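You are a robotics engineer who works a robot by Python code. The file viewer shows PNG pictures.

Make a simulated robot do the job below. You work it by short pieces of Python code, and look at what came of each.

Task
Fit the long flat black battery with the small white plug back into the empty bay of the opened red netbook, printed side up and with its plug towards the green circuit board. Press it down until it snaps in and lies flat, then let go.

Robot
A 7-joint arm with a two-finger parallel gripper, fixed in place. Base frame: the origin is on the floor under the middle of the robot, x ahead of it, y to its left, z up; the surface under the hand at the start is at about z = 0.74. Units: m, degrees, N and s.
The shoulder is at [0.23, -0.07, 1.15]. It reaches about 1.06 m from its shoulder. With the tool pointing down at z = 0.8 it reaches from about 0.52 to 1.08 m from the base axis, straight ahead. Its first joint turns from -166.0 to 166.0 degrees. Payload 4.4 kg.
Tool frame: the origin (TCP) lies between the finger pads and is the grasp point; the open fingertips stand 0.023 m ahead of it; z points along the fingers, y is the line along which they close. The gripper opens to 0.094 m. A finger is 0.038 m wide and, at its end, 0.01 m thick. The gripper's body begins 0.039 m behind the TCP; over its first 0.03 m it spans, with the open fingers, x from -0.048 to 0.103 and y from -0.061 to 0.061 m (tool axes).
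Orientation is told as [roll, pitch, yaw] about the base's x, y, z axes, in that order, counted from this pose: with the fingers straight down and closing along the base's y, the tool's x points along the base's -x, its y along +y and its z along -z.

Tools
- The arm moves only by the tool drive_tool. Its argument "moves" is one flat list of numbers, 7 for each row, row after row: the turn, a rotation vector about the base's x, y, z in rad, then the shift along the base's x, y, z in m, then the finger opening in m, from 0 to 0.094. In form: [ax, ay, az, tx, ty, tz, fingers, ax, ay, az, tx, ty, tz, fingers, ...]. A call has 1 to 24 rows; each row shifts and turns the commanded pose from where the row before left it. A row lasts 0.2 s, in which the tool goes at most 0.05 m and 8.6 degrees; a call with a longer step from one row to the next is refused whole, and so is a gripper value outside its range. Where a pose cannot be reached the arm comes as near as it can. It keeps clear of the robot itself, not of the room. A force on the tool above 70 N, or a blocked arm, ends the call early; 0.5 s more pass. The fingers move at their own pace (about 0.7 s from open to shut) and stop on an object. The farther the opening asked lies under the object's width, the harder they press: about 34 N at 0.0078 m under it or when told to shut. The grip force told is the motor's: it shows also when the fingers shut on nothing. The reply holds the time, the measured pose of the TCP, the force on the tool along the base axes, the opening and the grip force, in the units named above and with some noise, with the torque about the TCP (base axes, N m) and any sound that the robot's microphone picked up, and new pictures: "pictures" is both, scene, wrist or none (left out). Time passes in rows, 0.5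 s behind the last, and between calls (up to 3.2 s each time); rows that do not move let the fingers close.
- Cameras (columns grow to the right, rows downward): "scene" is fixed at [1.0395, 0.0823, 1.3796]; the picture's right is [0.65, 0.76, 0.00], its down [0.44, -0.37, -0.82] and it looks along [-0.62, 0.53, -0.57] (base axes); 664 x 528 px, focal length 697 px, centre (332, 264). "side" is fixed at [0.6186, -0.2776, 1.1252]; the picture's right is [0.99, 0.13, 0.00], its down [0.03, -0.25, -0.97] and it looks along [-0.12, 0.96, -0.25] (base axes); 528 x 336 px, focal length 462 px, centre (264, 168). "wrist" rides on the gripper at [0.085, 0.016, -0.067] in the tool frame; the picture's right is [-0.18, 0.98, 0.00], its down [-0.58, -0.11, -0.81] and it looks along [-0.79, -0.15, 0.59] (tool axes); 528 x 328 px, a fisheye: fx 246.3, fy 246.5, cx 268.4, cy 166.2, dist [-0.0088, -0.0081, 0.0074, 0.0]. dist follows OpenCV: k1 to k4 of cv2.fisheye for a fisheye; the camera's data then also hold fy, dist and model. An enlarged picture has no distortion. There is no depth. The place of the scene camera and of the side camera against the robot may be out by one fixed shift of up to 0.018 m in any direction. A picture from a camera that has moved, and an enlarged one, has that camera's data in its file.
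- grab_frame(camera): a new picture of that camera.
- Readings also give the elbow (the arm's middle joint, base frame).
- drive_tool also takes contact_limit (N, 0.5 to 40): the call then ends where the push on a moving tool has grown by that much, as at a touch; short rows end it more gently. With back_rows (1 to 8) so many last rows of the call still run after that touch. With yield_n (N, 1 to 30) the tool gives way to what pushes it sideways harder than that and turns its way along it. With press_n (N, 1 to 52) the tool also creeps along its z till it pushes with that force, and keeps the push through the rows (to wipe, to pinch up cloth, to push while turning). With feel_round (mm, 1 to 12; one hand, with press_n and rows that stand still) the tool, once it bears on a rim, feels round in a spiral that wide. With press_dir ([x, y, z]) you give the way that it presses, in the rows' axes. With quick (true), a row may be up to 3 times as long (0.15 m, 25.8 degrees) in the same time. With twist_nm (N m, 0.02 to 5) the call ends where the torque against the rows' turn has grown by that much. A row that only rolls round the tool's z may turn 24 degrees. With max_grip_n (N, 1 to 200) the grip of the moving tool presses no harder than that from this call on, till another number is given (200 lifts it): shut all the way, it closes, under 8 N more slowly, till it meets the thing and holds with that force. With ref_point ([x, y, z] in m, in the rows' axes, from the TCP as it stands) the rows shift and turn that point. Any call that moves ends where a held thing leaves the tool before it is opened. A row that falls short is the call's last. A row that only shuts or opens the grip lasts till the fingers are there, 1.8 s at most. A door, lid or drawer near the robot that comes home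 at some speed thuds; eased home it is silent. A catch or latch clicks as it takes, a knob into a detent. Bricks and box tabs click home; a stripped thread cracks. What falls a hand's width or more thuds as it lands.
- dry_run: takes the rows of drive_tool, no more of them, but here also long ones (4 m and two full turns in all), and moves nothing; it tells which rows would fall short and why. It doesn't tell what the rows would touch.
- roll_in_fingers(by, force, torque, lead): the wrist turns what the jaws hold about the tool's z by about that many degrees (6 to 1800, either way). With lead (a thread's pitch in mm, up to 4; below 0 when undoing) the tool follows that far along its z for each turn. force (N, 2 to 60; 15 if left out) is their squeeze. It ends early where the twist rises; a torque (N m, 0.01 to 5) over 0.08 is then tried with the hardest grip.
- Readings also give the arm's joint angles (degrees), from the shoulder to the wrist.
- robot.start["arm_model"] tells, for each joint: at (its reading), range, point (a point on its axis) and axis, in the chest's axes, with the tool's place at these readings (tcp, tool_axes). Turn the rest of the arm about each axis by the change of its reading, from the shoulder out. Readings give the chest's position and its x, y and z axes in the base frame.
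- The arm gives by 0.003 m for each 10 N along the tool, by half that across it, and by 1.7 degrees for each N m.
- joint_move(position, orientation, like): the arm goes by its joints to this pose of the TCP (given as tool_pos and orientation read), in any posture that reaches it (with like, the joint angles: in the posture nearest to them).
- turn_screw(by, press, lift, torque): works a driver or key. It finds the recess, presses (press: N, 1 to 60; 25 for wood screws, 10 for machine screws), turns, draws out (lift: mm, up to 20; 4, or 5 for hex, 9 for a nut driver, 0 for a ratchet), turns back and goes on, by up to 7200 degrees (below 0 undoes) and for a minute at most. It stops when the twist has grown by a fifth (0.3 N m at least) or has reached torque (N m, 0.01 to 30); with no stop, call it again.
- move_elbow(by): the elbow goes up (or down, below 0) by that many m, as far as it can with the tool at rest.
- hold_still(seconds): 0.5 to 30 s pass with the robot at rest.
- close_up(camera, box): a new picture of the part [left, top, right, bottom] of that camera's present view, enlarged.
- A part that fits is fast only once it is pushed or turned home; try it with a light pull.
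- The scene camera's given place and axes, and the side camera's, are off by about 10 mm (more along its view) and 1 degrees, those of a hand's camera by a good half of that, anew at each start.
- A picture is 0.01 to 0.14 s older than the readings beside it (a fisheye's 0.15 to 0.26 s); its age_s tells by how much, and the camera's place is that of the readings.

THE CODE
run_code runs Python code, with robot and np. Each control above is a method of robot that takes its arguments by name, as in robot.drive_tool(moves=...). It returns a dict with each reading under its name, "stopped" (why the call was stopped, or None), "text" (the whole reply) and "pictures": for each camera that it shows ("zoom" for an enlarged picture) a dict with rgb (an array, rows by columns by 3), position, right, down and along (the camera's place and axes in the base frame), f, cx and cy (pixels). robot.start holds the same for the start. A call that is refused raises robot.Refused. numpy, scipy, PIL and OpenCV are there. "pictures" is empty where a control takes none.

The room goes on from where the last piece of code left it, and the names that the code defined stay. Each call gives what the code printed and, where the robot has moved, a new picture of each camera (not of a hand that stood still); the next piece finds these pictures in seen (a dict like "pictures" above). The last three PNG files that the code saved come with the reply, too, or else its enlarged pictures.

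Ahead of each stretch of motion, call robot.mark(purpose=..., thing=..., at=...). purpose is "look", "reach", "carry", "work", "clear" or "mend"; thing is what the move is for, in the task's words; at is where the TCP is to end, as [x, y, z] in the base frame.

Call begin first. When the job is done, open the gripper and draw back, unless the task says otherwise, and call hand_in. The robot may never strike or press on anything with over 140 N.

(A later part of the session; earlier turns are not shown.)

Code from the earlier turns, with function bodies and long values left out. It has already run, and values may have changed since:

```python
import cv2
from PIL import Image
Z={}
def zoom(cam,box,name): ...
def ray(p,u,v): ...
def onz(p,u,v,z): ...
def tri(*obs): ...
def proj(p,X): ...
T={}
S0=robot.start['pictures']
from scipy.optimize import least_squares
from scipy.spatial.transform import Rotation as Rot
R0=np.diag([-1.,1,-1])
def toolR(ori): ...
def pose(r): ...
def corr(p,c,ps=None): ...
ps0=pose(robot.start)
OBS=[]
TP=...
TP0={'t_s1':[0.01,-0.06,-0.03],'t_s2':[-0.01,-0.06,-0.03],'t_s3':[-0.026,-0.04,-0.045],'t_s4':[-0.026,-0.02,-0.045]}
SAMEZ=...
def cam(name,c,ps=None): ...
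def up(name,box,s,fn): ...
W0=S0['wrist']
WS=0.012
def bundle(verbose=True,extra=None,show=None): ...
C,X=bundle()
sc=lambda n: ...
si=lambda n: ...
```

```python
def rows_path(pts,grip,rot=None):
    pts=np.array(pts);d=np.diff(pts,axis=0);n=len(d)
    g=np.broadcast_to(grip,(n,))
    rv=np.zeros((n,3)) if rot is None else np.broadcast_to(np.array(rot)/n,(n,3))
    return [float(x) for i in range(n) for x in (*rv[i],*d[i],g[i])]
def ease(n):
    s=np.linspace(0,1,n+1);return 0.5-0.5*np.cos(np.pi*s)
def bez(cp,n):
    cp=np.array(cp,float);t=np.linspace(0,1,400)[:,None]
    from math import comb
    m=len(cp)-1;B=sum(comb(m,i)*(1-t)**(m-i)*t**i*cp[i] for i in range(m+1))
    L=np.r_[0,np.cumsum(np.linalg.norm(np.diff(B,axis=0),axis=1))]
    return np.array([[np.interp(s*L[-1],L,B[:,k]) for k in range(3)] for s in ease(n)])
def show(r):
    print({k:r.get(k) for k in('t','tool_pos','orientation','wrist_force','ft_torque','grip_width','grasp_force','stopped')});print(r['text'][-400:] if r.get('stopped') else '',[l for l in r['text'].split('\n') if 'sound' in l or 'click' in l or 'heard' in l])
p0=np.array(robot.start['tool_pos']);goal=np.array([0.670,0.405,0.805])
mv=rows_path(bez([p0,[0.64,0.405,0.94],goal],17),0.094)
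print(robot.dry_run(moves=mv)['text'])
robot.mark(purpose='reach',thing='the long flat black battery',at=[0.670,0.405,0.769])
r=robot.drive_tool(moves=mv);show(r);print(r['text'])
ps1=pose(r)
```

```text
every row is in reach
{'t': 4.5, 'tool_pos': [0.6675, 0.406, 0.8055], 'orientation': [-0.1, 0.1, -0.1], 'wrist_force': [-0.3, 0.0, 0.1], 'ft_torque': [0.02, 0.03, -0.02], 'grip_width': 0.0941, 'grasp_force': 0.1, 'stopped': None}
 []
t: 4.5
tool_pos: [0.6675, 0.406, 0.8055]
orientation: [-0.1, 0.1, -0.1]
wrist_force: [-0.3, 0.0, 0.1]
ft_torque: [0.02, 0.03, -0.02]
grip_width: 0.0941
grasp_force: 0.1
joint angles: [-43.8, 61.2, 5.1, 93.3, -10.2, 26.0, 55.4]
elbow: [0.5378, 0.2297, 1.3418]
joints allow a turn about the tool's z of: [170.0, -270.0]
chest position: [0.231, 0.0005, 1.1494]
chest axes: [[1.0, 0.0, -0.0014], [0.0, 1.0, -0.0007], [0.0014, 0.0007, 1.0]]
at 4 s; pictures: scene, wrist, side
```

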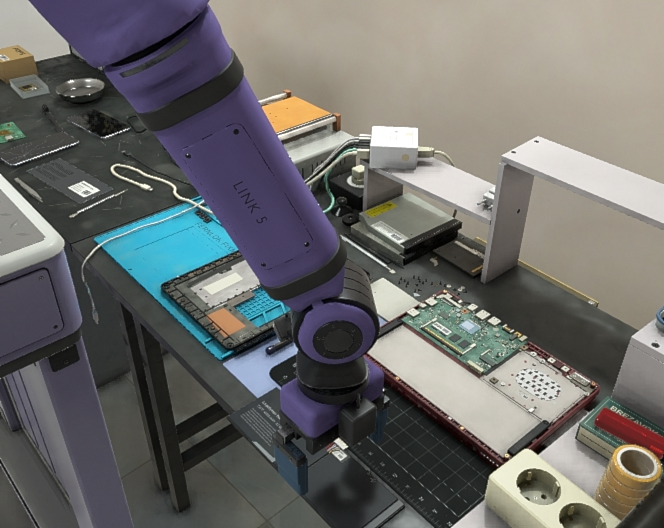

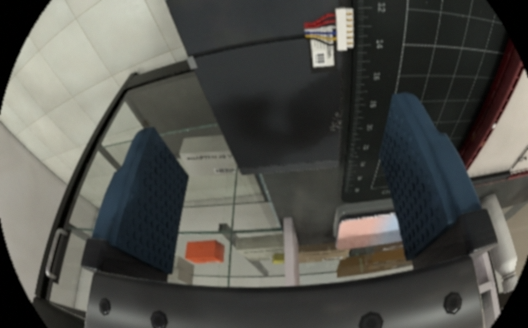

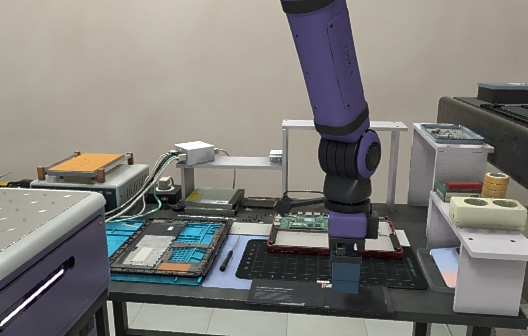

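```python
zoom('scene',[268,395,398,499],'sc_grip1')
zoom('side',[303,236,399,297],'si_grip1')
zoom('wrist',[215,0,415,200],'w1_bat')
for k,fn,s in(('sc_grip1','a.png',1.5),('si_grip1','b.png',2),('w1_bat','c.png',2)):
    up(k,[0,0,2000,2000],s,fn)
```

```text
at 4 s; pictures: a.png, b.png, c.png
```

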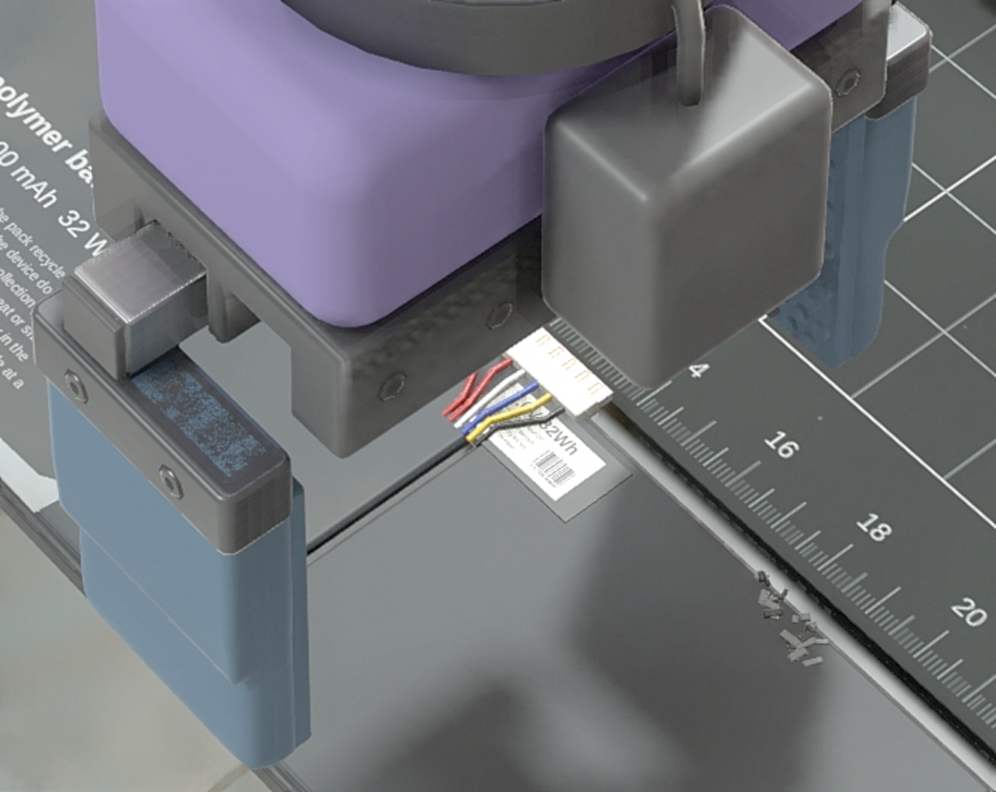

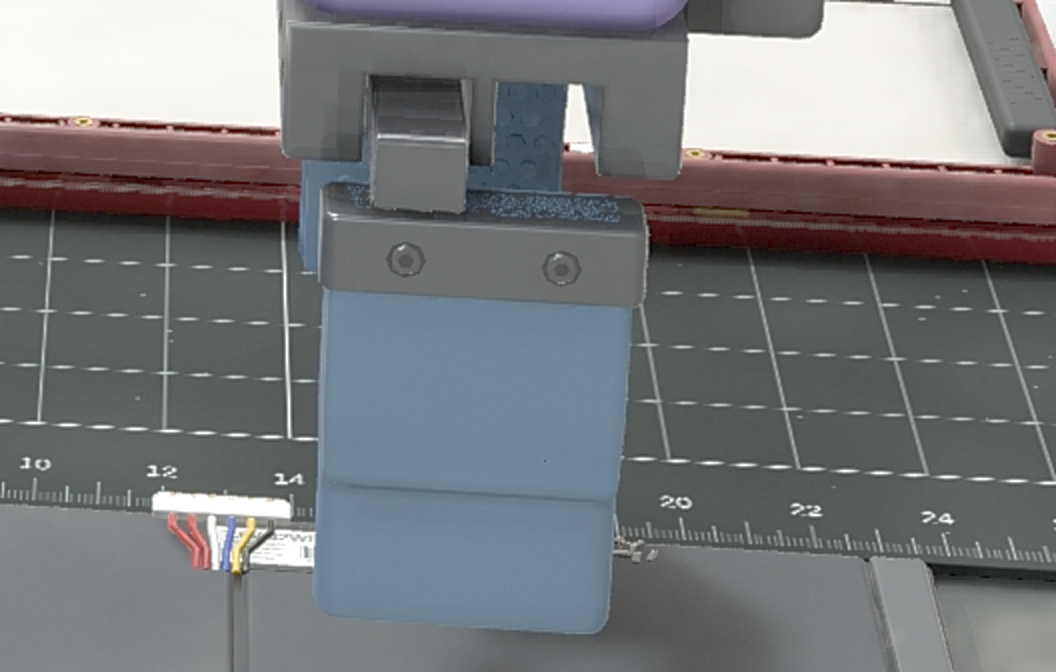

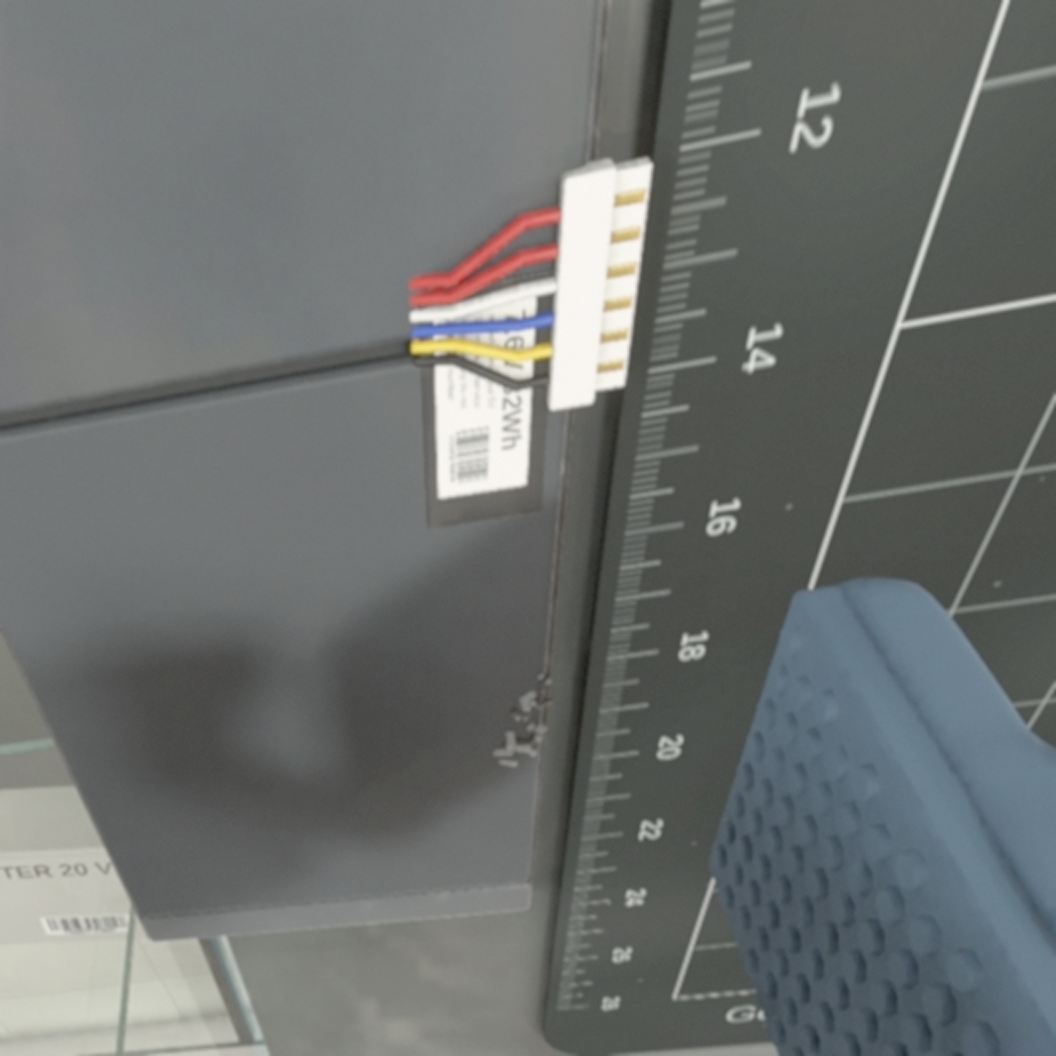

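```python
print(robot.grab_frame(camera='side')['text'])
camT=ps0[1].T@(W0['position']-ps0[0]);camA=ps0[1].T@np.array([W0['right'],W0['down'],W0['along']]).T
print(camT)
def pose_from_cam(p):
    A=np.array([p['right'],p['down'],p['along']]).T
    R=Rot.from_matrix(A@np.linalg.inv(camA)).as_matrix()
    return (np.array(p['position'])-R@camT,R)
ps1b=pose_from_cam(Z['w1_bat']);print(ps1b[0],Rot.from_matrix(ps1b[1]@R0).as_euler('xyz',degrees=True),ps1[0])
ps1b=pose_from_cam(seen['wrist']);print(ps1b[0],Rot.from_matrix(ps1b[1]@R0).as_euler('xyz',degrees=True),ps1[0])
```

```text
taken
[ 0.0858  0.0165 -0.0679]
[0.6685 0.4056 0.8062] [-0.0126  0.0918 -0.0964] [0.6675 0.406  0.8055]
[0.6685 0.4056 0.8062] [-0.0126  0.0918 -0.0964] [0.6675 0.406  0.8055]
at 4 s; pictures: none, as the robot has not moved
```

```python
ps1=((ps1[0]+ps1b[0])/2,ps1b[1])
def add(camn,name,ps,s,L,sig=1.5):
    for n,u,v in L: OBS.append((camn,Z[name],ps,n,(u+.5)/s-.5,(v+.5)/s-.5,sig))
add('scene','sc_grip1',ps1,1.5,[('t_s1',75,385),('t_s2',171,481),('t_s3',394,387),('t_s4',499,313),('mat_16',782,444),('mat_18',874,527),('mat_20',969,611),('plug_R',612,394),('label_c',558,499),('label_d',566,521)])
add('side','si_grip1',ps1,2,[('t_s1',406,260),('t_s2',562,268),('mat_20',675,502),('mat_22',805,510),('mat_14',289,478),('g14',290,437)])
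add('wrist','w1_bat',ps1,2,[('mat_12',815,118),('mat_14',763,348),('mat_16',722,517),('mat_18',693,646),('mat_20',670,747),('mat_22',650,829),('mat_24',635,897),('plug_R',625,385),('label_c',439,498),('label_d',428,527),('g14',899,326)],2)
add('wrist','w1_bat',ps1,2,[('bat_BR',529,907),('bat_FR',151,940),('t_far_in_mx',795,592),('t_far_in_px',710,862)],3)
add('scene','sc_batR',None,1,[('mat_14',297,69),('mat_22',563,307),('g14',348,37)])
for k in(14,16,18,20,22):T['mat_%d'%k]=np.array([0.508+k*0.00993,0.4615,0.745])
T['plug_R']=np.array([0.646,0.445,0.751]);T['label_c']=np.array([0.654,0.428,0.748]);T['label_d']=np.array([0.657,0.427,0.748]);T['g14']=np.array([0.647,0.478,0.745])
SAMEZ[0]=['mat_%d'%k for k in(0,12,14,16,18,20,22,24)]+['g14']
C,X=bundle()
w=cam('w1_bat','wrist',ps1)
zm=X['mat_16'][2];zb=X['label_c'][2]
print('mat edge',[onz(w,u/2,v/2,zm) for u,v in[(668,30),(600,600),(560,900)]])
print('bat back edge',[onz(w,u/2,v/2,zb-0.001) for u,v in[(608,20),(557,600),(533,850)]])
print('bat front edge',[onz(w,u/2,v/2,zb-0.001) for u,v in[(2,632),(80,792),(145,930)]])
```

```text
cost 26.4839268364954
{'scene': array([-0.0009,  0.0086,  0.0026, -0.0076, -0.0087,  0.0014]), 'side': array([ 0.0049,  0.0056,  0.0098, -0.0058, -0.003 , -0.0052]), 'wrist': array([-0.0109, -0.0054,  0.0214,  0.0013,  0.0031, -0.0043])}
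bat_BL [0.5171 0.442  0.7452] [0.0004 0.0006 0.0006]
bat_BR [0.7444 0.4417 0.7469] [0.0005 0.0006 0.0006]
bat_FL [0.5174 0.3675 0.7447] [0.0004 0.0006 0.0006]
bat_FR [0.7443 0.368  0.744 ] [0.0005 0.0008 0.0007]
boss_BL [0.5363 0.7315 0.7636] [0.0008 0.0016 0.0007]
boss_BR [0.7795 0.7325 0.7636] [0.0009 0.0011 0.0007]
boss_F1 [0.6134 0.5592 0.7586] [0.0005 0.0007 0.0006]
boss_F2 [0.7193 0.5595 0.7585] [0.0005 0.0007 0.0006]
boss_FL [0.5361 0.5625 0.7636] [0.0005 0.0007 0.0006]
boss_FR [0.7799 0.563  0.7636] [0.0006 0.0007 0.0007]
g14 [0.6491 0.4762 0.7434] [0.0004 0.0006 0.0005]
label_c [0.6572 0.4273 0.7481] [0.0004 0.0005 0.0007]
label_d [0.6609 0.4258 0.7478] [0.0004 0.0005 0.0007]
mat_0 [0.5088 0.4617 0.7434] [0.0004 0.0006 0.0005]
mat_12 [0.6288 0.462  0.7434] [0.0004 0.0005 0.0005]
mat_14 [0.6486 0.4621 0.7434] [0.0004 0.0005 0.0005]
mat_16 [0.6686 0.4621 0.7434] [0.0005 0.0005 0.0005]
mat_18 [0.6885 0.4621 0.7434] [0.0005 0.0005 0.0005]
mat_20 [0.7083 0.4622 0.7434] [0.0005 0.0005 0.0005]
mat_22 [0.7284 0.4622 0.7434] [0.0005 0.0005 0.0005]
mat_24 [0.7487 0.4623 0.7433] [0.0005 0.0005 0.0005]
plug_R [0.6477 0.4466 0.7479] [0.0004 0.0005 0.0007]
spkL_ring [0.5373 0.6374 0.7615] [0.0006 0.0008 0.0007]
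spkR_ring [0.7781 0.638  0.7615] [0.0007 0.0009 0.0007]
res side bat_BL [-0.618   2.4769]
res wrist t_near_in_px [1.5515 2.1382]
mat edge [array([0.6202, 0.448 , 0.7434]), array([0.6786, 0.4485, 0.7434]), array([0.7471, 0.4484, 0.7434])]
bat back edge [array([0.6178, 0.442 , 0.7471]), array([0.6748, 0.442 , 0.7471]), array([0.7263, 0.4416, 0.7471])]
bat front edge [array([0.6667, 0.3687, 0.7471]), array([0.6984, 0.3689, 0.7471]), array([0.7378, 0.3688, 0.7471])]
at 4 s; pictures: none, as the robot has not moved
```

```python
cur=ps1[0].copy()
goal=np.array([0.673,0.405,0.7690])
robot.mark(purpose='reach',thing='the long flat black battery',at=[0.673,0.405,0.7665])
r=robot.drive_tool(moves=rows_path(bez([cur,[0.673,0.405,0.79],goal],6),0.088));show(r)
r=robot.drive_tool(moves=[0,0,0,0,0,-0.0005,0.088]*8,contact_limit=2.0);show(r)
```

```text
{'t': 6.0, 'tool_pos': [0.6724, 0.4035, 0.7715], 'orientation': [-0.1, 0.2, 0.0], 'wrist_force': [0.5, -0.2, -0.1], 'ft_torque': [-0.02, -0.03, -0.05], 'grip_width': 0.0881, 'grasp_force': 0.0, 'stopped': None}
 []
{'t': 7.8, 'tool_pos': [0.6739, 0.4023, 0.7663], 'orientation': [-0.1, 0.2, 0.0], 'wrist_force': [0.1, 0.1, 0.2], 'ft_torque': [-0.02, 0.04, -0.02], 'grip_width': 0.0881, 'grasp_force': 0.1, 'stopped': None}
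 []
at 8 s; pictures: scene, wrist, side
```

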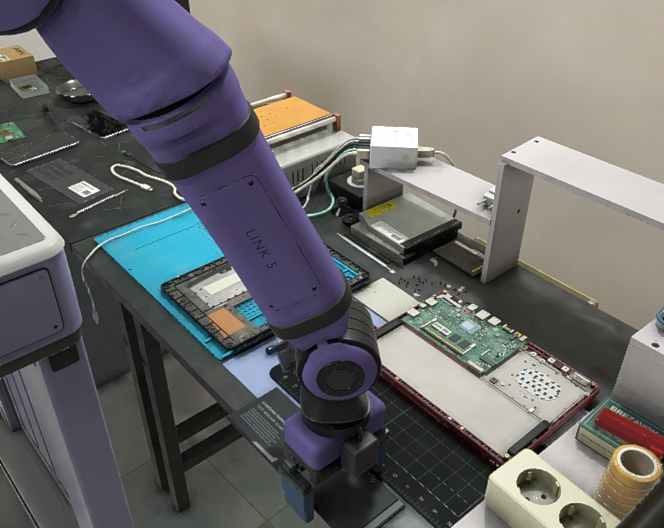

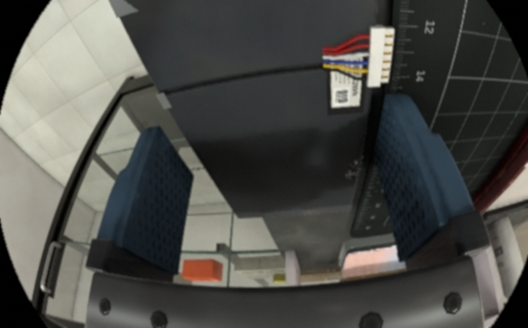

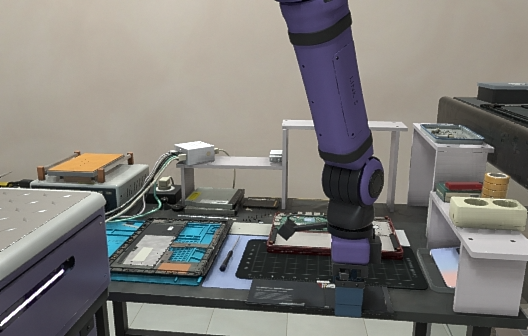

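```python
zoom('scene',[268,440,378,528],'sc_grip2')
zoom('side',[305,272,393,328],'si_grip2')
zoom('wrist',[320,20,450,180],'w2_bat')
for k,fn,s in(('sc_grip2','a.png',1.5),('si_grip2','b.png',2),('w2_bat','c.png',2)):
    up(k,[0,0,2000,2000],s,fn)
ps2=pose_from_cam(Z['w2_bat']);print(ps2[0])
```

```text
[0.6745 0.4034 0.7658]
at 8 s; pictures: a.png, b.png, c.png
```

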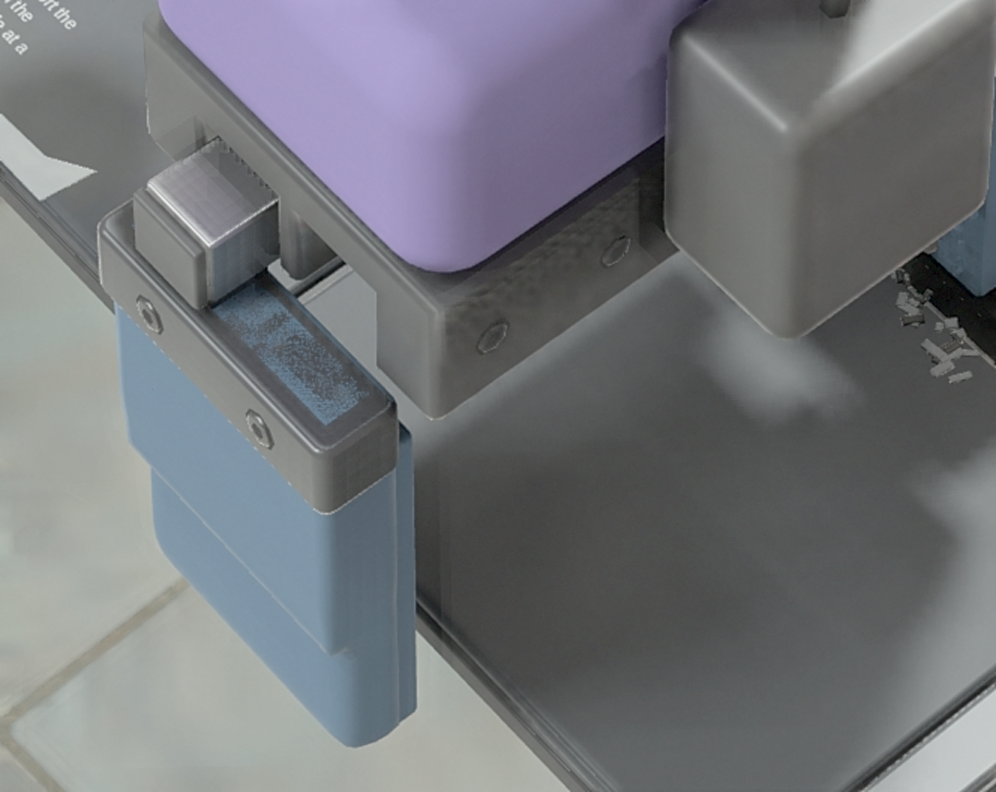

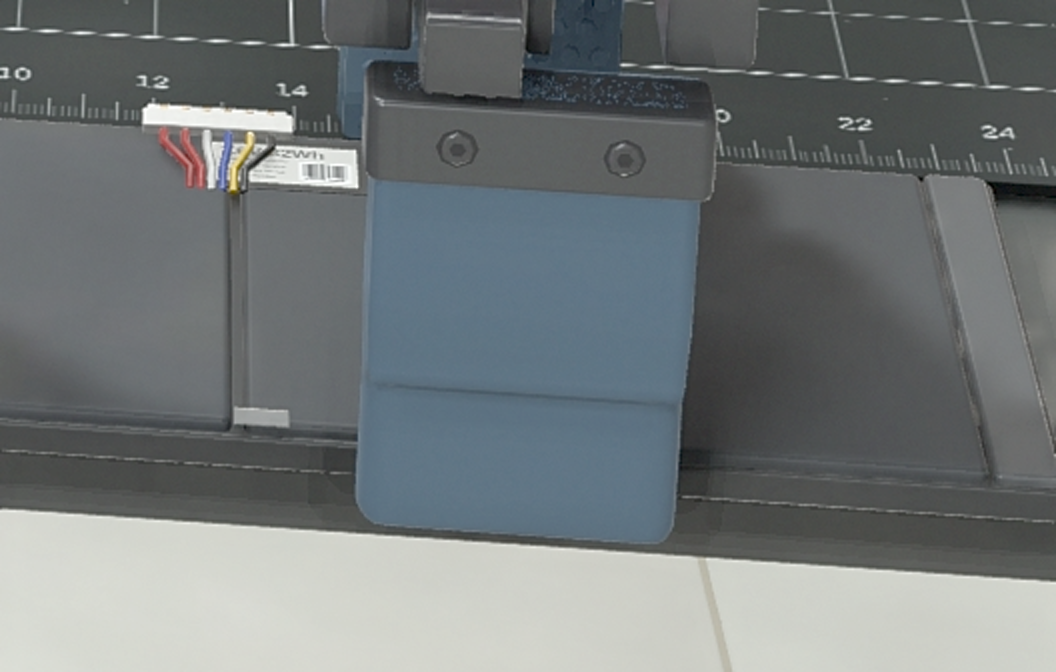

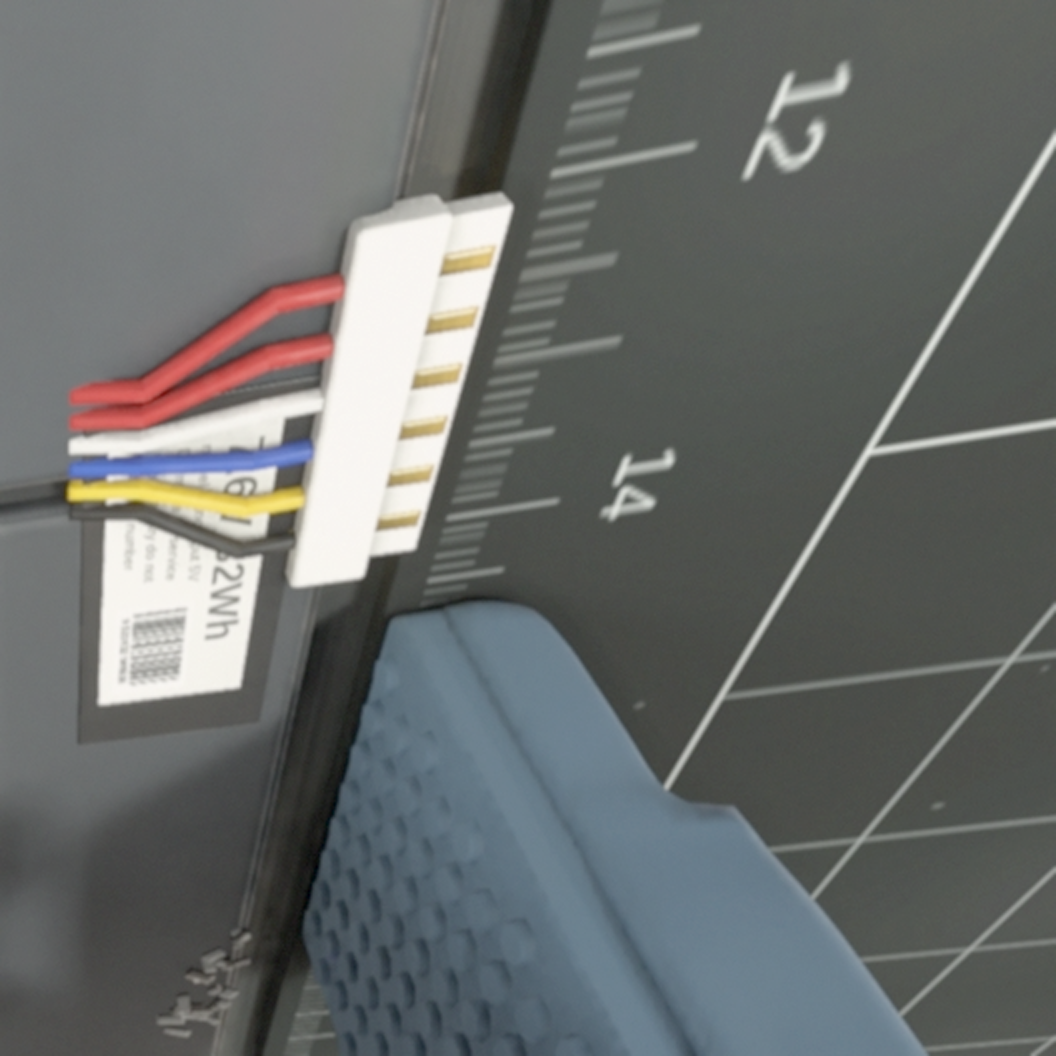

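```python
def fitpose(L,ps,verbose=True):
    # hand pose (6 dof, near the reading) from world points in the wrist view and tool points in the fixed views
    def mk(x): return (ps[0]+x[:3],Rot.from_rotvec(x[3:]).as_matrix()@ps[1])
    def f(x):
        q=mk(x);r=[x[:3]/0.002,x[3:]/0.004]
        for camn,name,Y,u,v,s in L:
            u=(u+.5)/s-.5;v=(v+.5)/s-.5
            if camn=='wrist': r.append((proj(wcam(name,q),Y)-[u,v])/2)
            else: r.append((proj(cam(name,camn),q[0]+q[1]@Y)-[u,v])/1.0)
        return np.concatenate(r)
    s=least_squares(f,np.zeros(6),x_scale=0.001)
    q=mk(s.x)
    if verbose:print('pose',q[0],Rot.from_matrix(q[1]@R0).as_euler('xyz',degrees=True),'res',np.round(s.fun[6:],1))
    return q
def wcam(name,q):
    p=dict(Z[name]);A=q[1]@camA
    p['position']=q[0]+q[1]@camT;p['right'],p['down'],p['along']=A.T
    return corr(p,C['wrist'],q)
dy=np.array([0,0.003,0])
L=[('scene','sc_grip2',X['t_s1']+dy,149,314,1.5),('scene','sc_grip2',X['t_s2']+dy,259,429,1.5),('scene','sc_grip2',X['t_s3'],493,337,1.5),('scene','sc_grip2',X['t_s4'],617,250,1.5),
('side','si_grip2',X['t_s1']+dy,457,149,2),('side','si_grip2',X['t_s2']+dy,625,160,2)]
Lw=[('wrist','w2_bat',X['mat_12'],797,120,2),('wrist','w2_bat',X['mat_14'],637,485,2),('wrist','w2_bat',X['g14'],870,454,2),('wrist','w2_bat',X['label_c'],98,705,2),('wrist','w2_bat',X['label_d'],79,744,2),('wrist','w2_bat',X['plug_R'],414,548,2)]
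q=fitpose(L,ps2);q=fitpose(Lw,ps2);ps2f=fitpose(L+Lw,ps2)
for n,u,v,u2,v2 in[('label_c',439,498,98,705),('label_d',428,527,79,744),('m14',763,348,637,485),('g14',899,326,870,454),('plugR',625,385,414,548)]:
    print(n,tri((cam('w1_bat','wrist',ps1),u/2,v/2),(wcam('w2_bat',ps2f),u2/2,v2/2)))
s=si('si_grip2')
for v in(470,488,519):
    o,d=ray(s,900/2,v/2);print(o+d*(0.368-o[1])/d[1])
```

```text
pose [0.6748 0.4039 0.7663] [-0.0492  0.0155 -0.1947] res [-0.2  0.   0.4 -0.2  0.5  0.8 -0.7 -0.3 -0.2  0.1 -0.1 -0.4]
pose [0.6754 0.4042 0.7664] [-0.0191  0.0434 -0.0512] res [-0.5  0.4  0.1 -0.5  0.8 -0.2  0.6  0.5 -0.2  0.  -0.7 -0.1]
pose [0.675  0.404  0.7665] [ 0.0913 -0.0982 -0.2961] res [ 0.1  0.1  0.5 -0.2  0.4  0.7 -0.7 -0.4  0.  -0.1  0.2 -0.6 -0.8  0.7
  0.1 -0.6  0.8 -0.6  1.1  0.8  0.3  0.3 -0.5  0.1]
label_c (array([0.6577, 0.4271, 0.7472]), [0.0, 0.0])
label_d (array([0.661 , 0.4257, 0.7475]), [0.0, 0.0])
m14 (array([0.6491, 0.4625, 0.743 ]), [0.0, 0.0])
g14 (array([0.6489, 0.4757, 0.7438]), [0.0, 0.0])
plugR (array([0.6483, 0.4471, 0.7472]), [0.0, 0.0])
[0.7236 0.368  0.7456]
[0.7237 0.368  0.7431]
[0.724  0.368  0.7386]
at 8 s; pictures: none, as the robot has not moved
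```

```python
r=robot.drive_tool(moves=[0,0,0,0,0,-0.0004,0.088]*5,contact_limit=2.0);show(r)
```

```text
{'t': 8.7, 'tool_pos': [0.6738, 0.4022, 0.7662], 'orientation': [0.0, 0.1, 0.0], 'wrist_force': [-0.7, 0.3, 0.2], 'ft_torque': [0.05, -0.02, -0.03], 'grip_width': 0.0881, 'grasp_force': 0.1, 'stopped': "stopped in row 2: the force on the tool changed by as much as was asked; the commanded pose now lies on the row's line, as far along as the tool got"}
-43.6, 65.6, 4.6, 90.5, -10.2, 24.3, 54.9]
elbow: [0.5482, 0.2359, 1.3027]
joints allow a turn about the tool's z of: [170.0, -270.0]
chest position: [0.231, 0.0004, 1.1494]
chest axes: [[1.0, 0.0, -0.0014], [0.0, 1.0, -0.0006], [0.0014, 0.0006, 1.0]]
stopped in row 2: the force on the tool changed by as much as was asked; the commanded pose now lies on the row's line, as far along as the tool got []
at 9 s; pictures: scene, wrist, side
```

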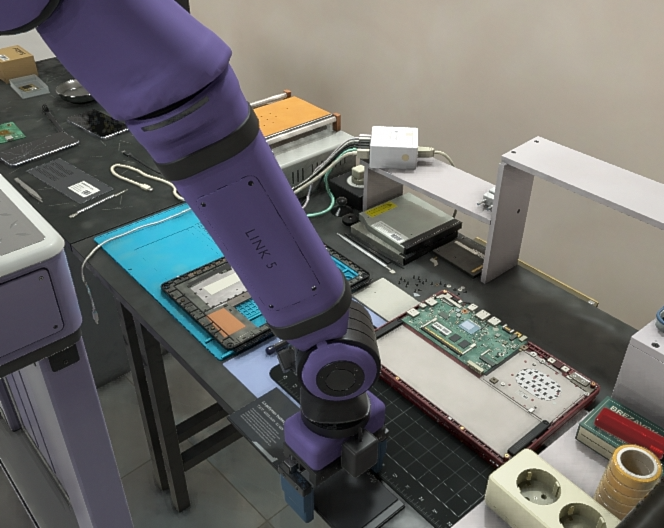

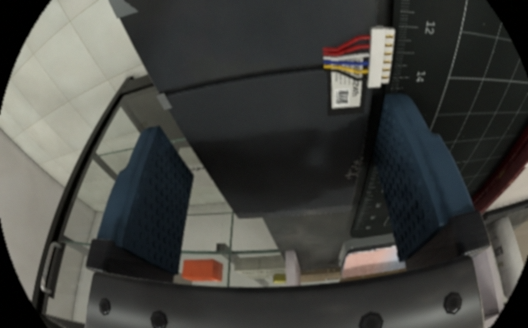

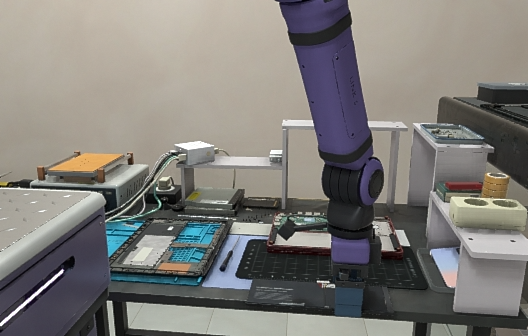

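```python
r=robot.drive_tool(moves=[0,0,0,0,0,0,0.064]*3,max_grip_n=22);show(r)
zoom('wrist',[150,0,420,230],'w3_bat')
zoom('side',[305,272,393,328],'si_grip3')
for k,fn,s in(('si_grip3','b.png',2),('w3_bat','c.png',2)):
    up(k,[0,0,2000,2000],s,fn)
```

```text
{'t': 9.8, 'tool_pos': [0.6726, 0.4046, 0.7659], 'orientation': [0.0, 0.2, 0.0], 'wrist_force': [-0.2, 0.9, 0.7], 'ft_torque': [0.04, 0.16, 0.03], 'grip_width': 0.075, 'grasp_force': 20.6, 'stopped': None}
 []
at 10 s; pictures: scene, wrist, side, b.png, c.png
```

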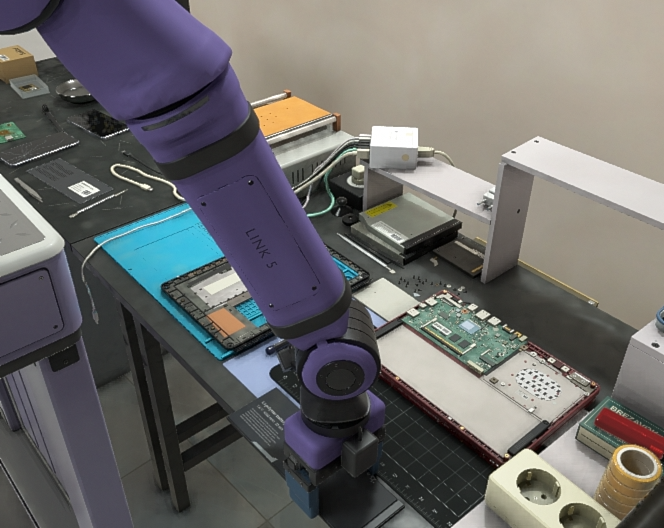

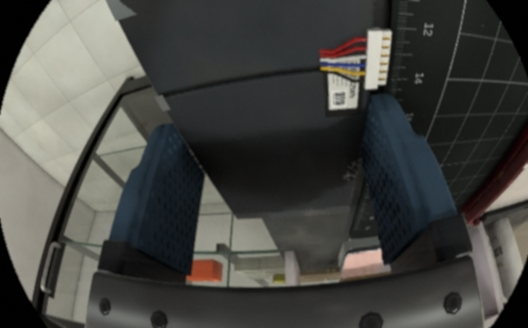

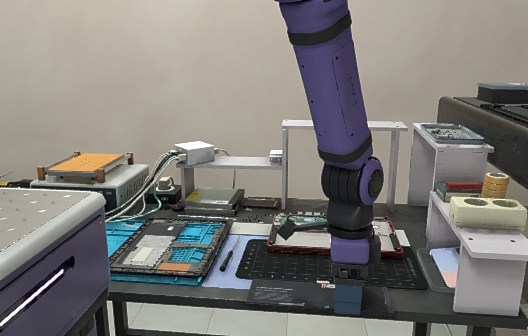

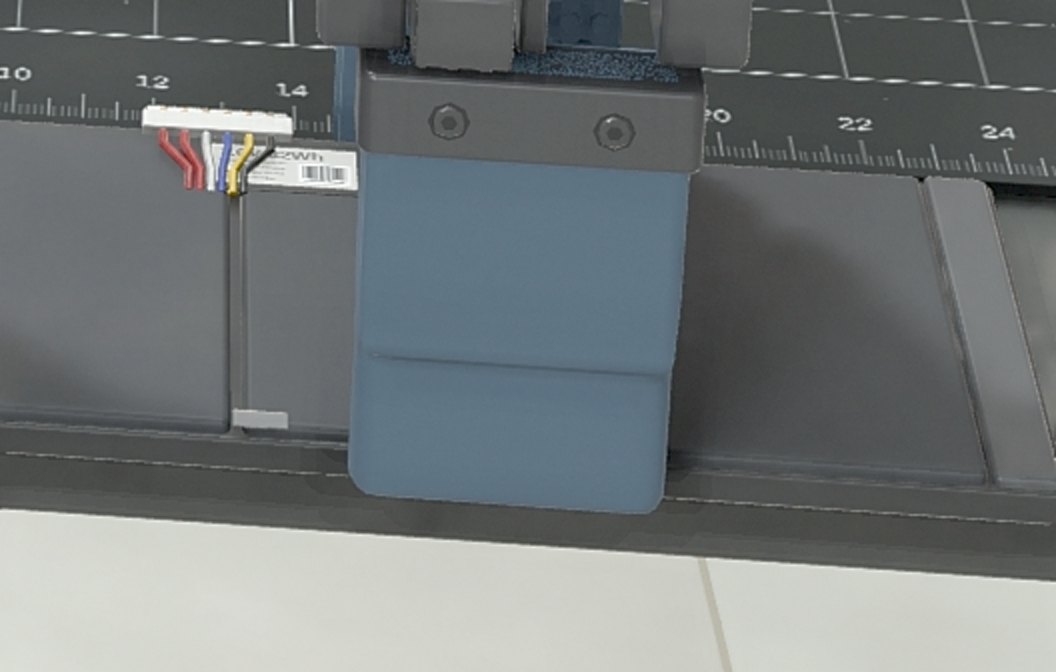

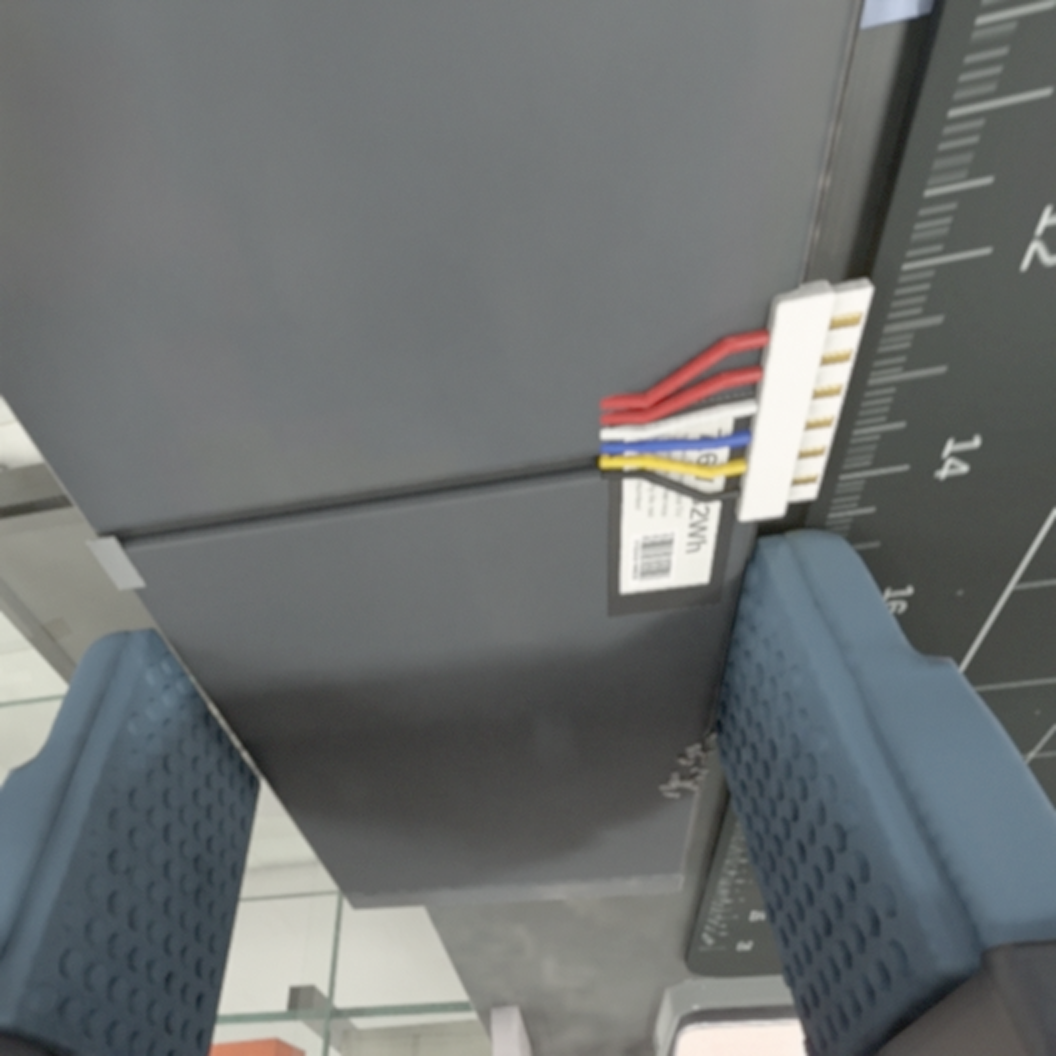

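```python
ps3=pose(r)
robot.mark(purpose='carry',thing='the long flat black battery',at=[0.700,0.600,0.782])
r=robot.drive_tool(moves=rows_path(bez([[0,0,0],[0,0,0.011]],5),0.064));show(r)
zoom('wrist',[150,0,420,230],'w4_bat')
zoom('side',[240,255,400,328],'si_grip4')
for k,fn,s in(('si_grip4','b.png',2),('w4_bat','c.png',2)):
    up(k,[0,0,2000,2000],s,fn)
```

```text
{'t': 11.0, 'tool_pos': [0.6742, 0.4042, 0.7771], 'orientation': [-0.1, 0.1, 0.0], 'wrist_force': [-0.1, 0.1, -1.6], 'ft_torque': [0.02, -0.07, 0.01], 'grip_width': 0.075, 'grasp_force': 20.4, 'stopped': None}
 []
at 11 s; pictures: scene, wrist, side, b.png, c.png
```

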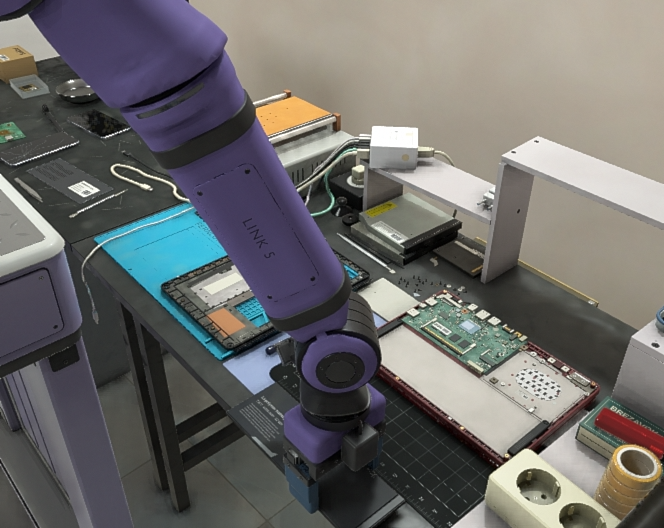

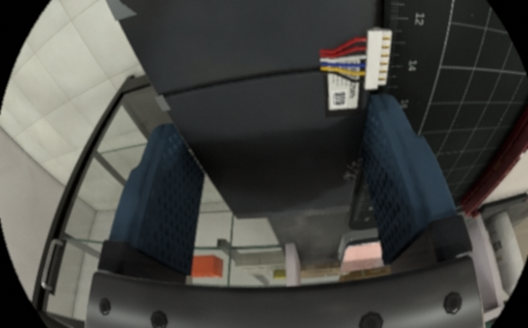

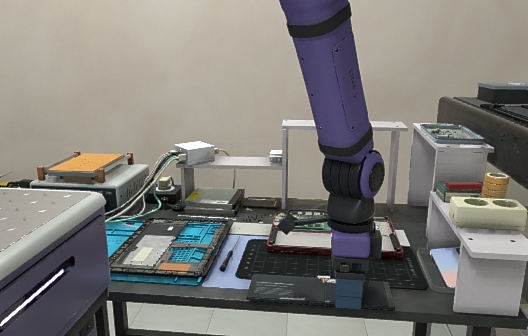

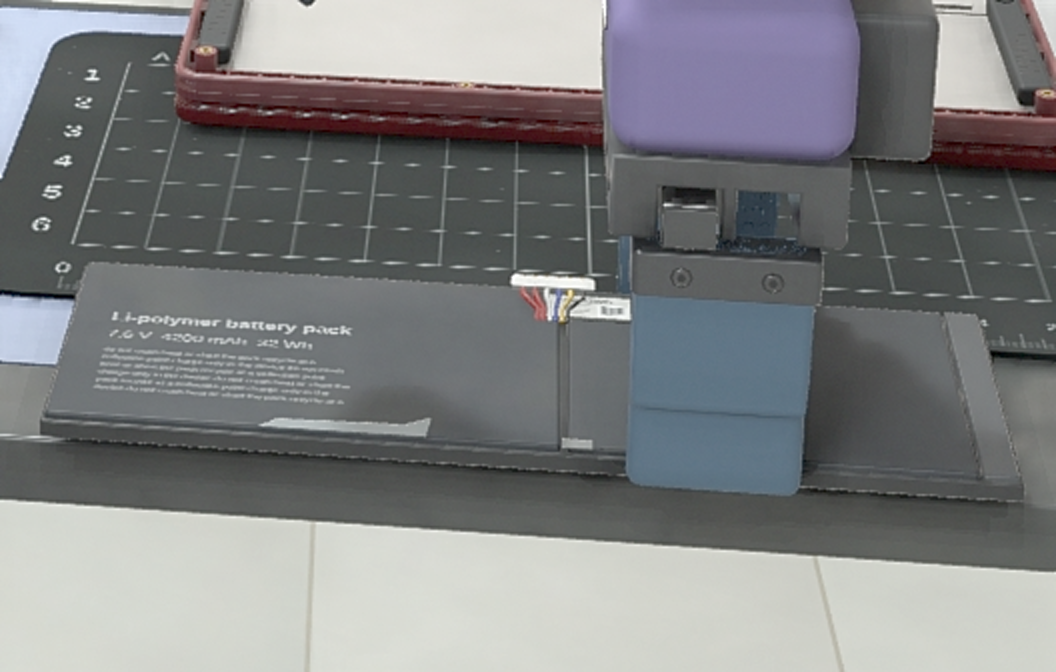

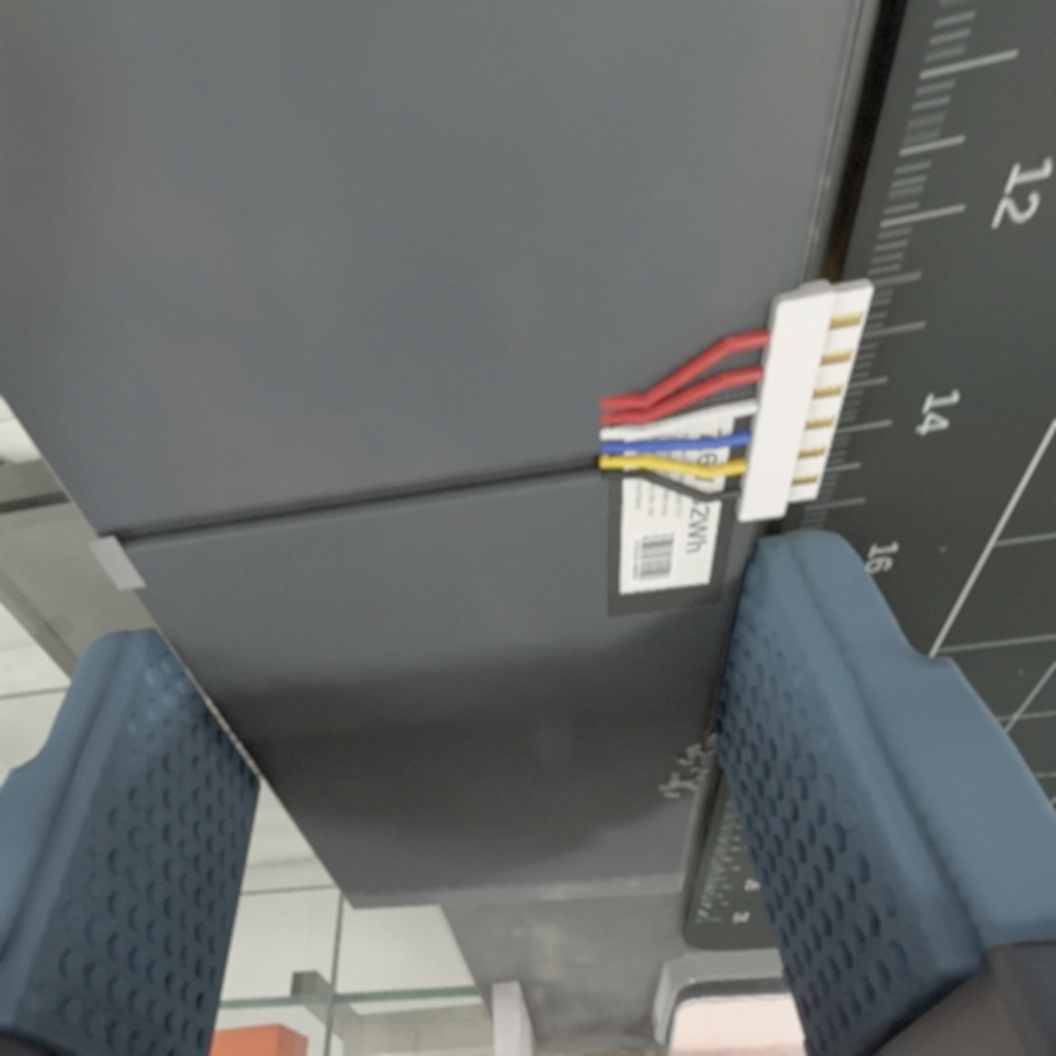

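```python
print('socket top FL',tri((sc('sc_bayM'),345,194),(si('si_bayL'),424,146)))
print('socket top FR',tri((sc('sc_bayM'),433,253),(si('si_bayL'),493,147)))
print('brown block screw',tri((sc('sc_bayM'),506,296),(si('si_bayR'),148,156)))
print('floor corner',tri((sc('sc_bayM'),418,291),(si('si_bayL'),495,175)))
print('ridge L',tri((sc('sc_bayM'),442,292),(si('si_bayR'),117,168)))
print('ridge R',tri((sc('sc_bayR'),493,174),(si('si_bayR'),374,180)))
up('sc_bayL',[60,90,420,340],3,'a.png');up('sc_bayR',[200,130,560,440],3,'b.png');up('sc_front',[200,130,480,340],3,'c.png')
```

```text
socket top FL (array([0.6533, 0.6441, 0.7625]), [0.0002, 0.0002])
socket top FR (array([0.6772, 0.6439, 0.7633]), [0.0003, 0.0003])
brown block screw (array([0.693 , 0.6493, 0.7588]), [0.0, 0.0])
floor corner (array([0.6779, 0.64  , 0.7548]), [0.0, 0.0])
ridge L (array([0.6822, 0.6422, 0.7565]), [0.0001, 0.0001])
ridge R (array([0.7699, 0.6427, 0.7566]), [0.0001, 0.0001])
at 11 s; pictures: a.png, b.png, c.png
```

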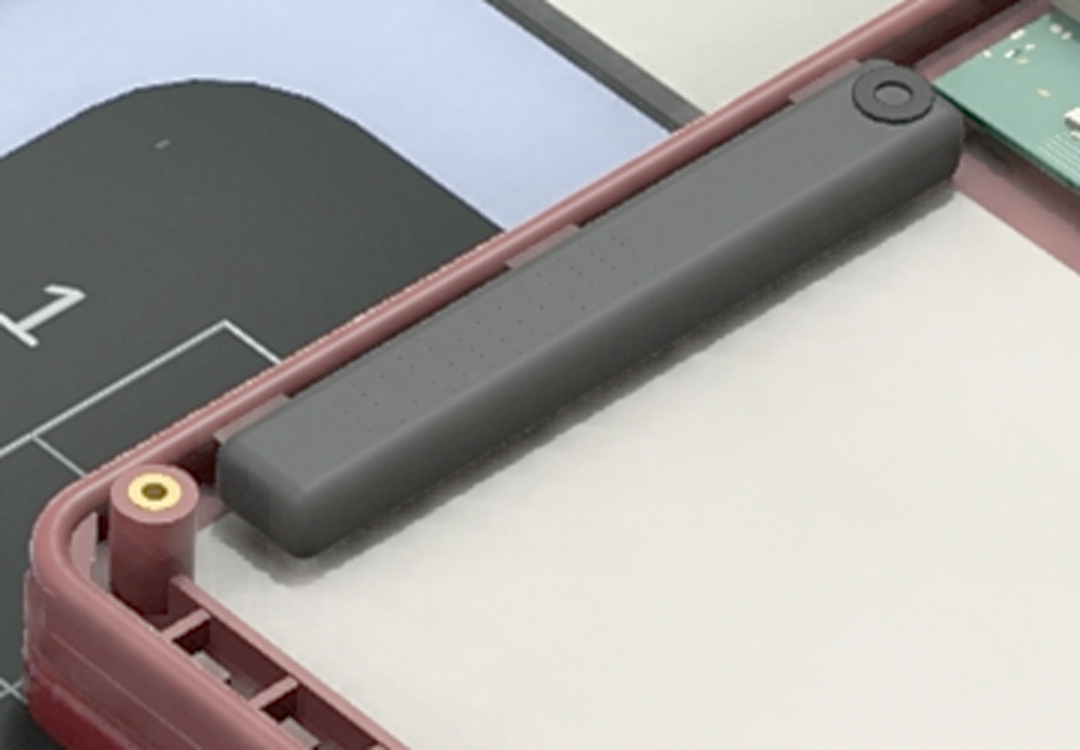

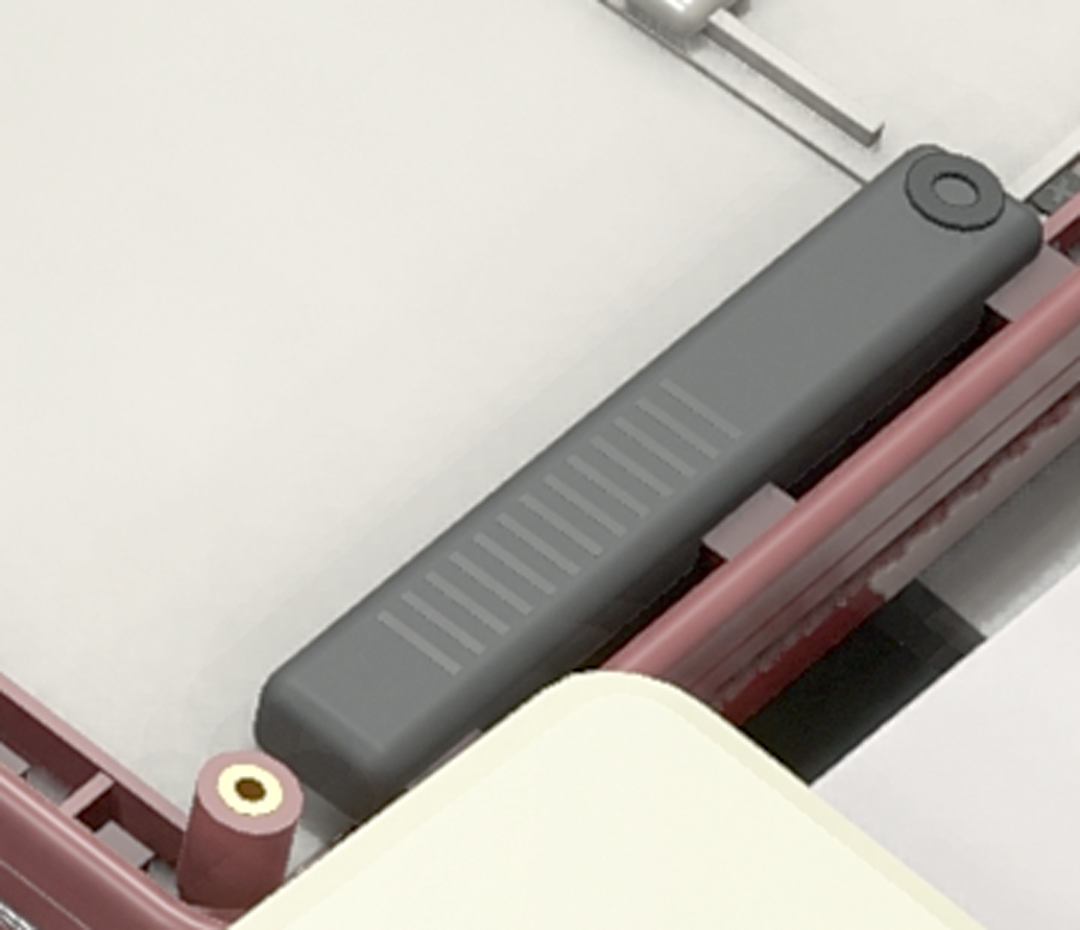

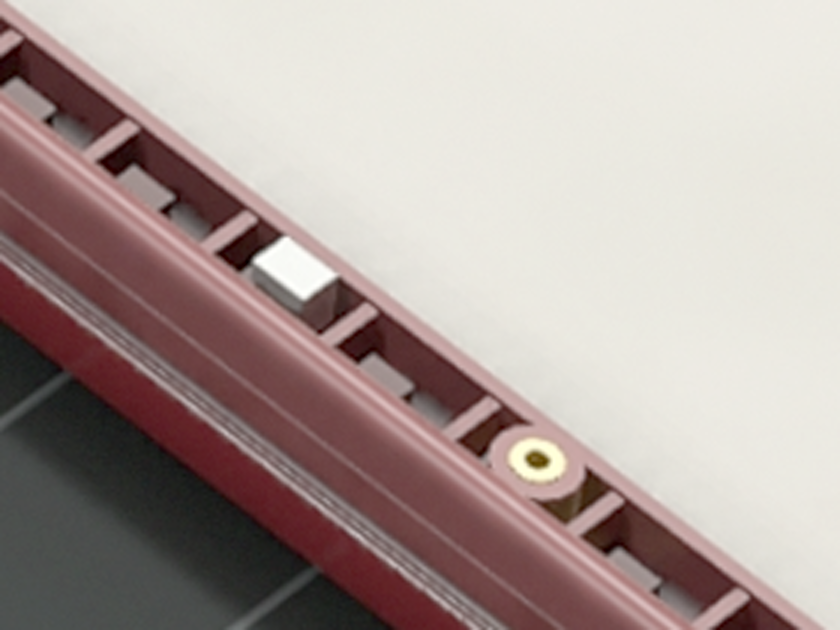

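```python
ps4=pose_from_cam(Z['w4_bat']);print(ps4[0])
cur=np.array([0.6740,0.4042,0.7771]);goal=np.array([0.7004,0.6015,0.7945])
mv=rows_path(bez([cur,[0.676,0.42,0.812],[0.7004,0.585,0.812],goal],14),0.064)
print(robot.dry_run(moves=mv)['text'])
r=robot.drive_tool(moves=mv+[0,0,0,0,0,0,0.064]*2);show(r)
zoom('scene',[340,300,450,388],'sc_L5')
zoom('scene',[460,390,570,478],'sc_R5')
zoom('wrist',[130,0,430,240],'w5')
for k,fn,s in(('sc_L5','a.png',1.5),('sc_R5','b.png',1.5),('w5','c.png',2)):
    up(k,[0,0,2000,2000],s,fn)
ps5=pose_from_cam(Z['w5']);print(ps5[0])
```

```text
[0.6753 0.4034 0.7782]
every row is in reach
{'t': 14.3, 'tool_pos': [0.6986, 0.6023, 0.793], 'orientation': [-0.1, 0.1, 0.0], 'wrist_force': [0.1, 0.6, -2.8], 'ft_torque': [0.03, -0.05, -0.04], 'grip_width': 0.075, 'grasp_force': 19.7, 'stopped': None}
 []
[0.7009 0.6012 0.7936]
at 14 s; pictures: scene, wrist, side, a.png, b.png, c.png
```

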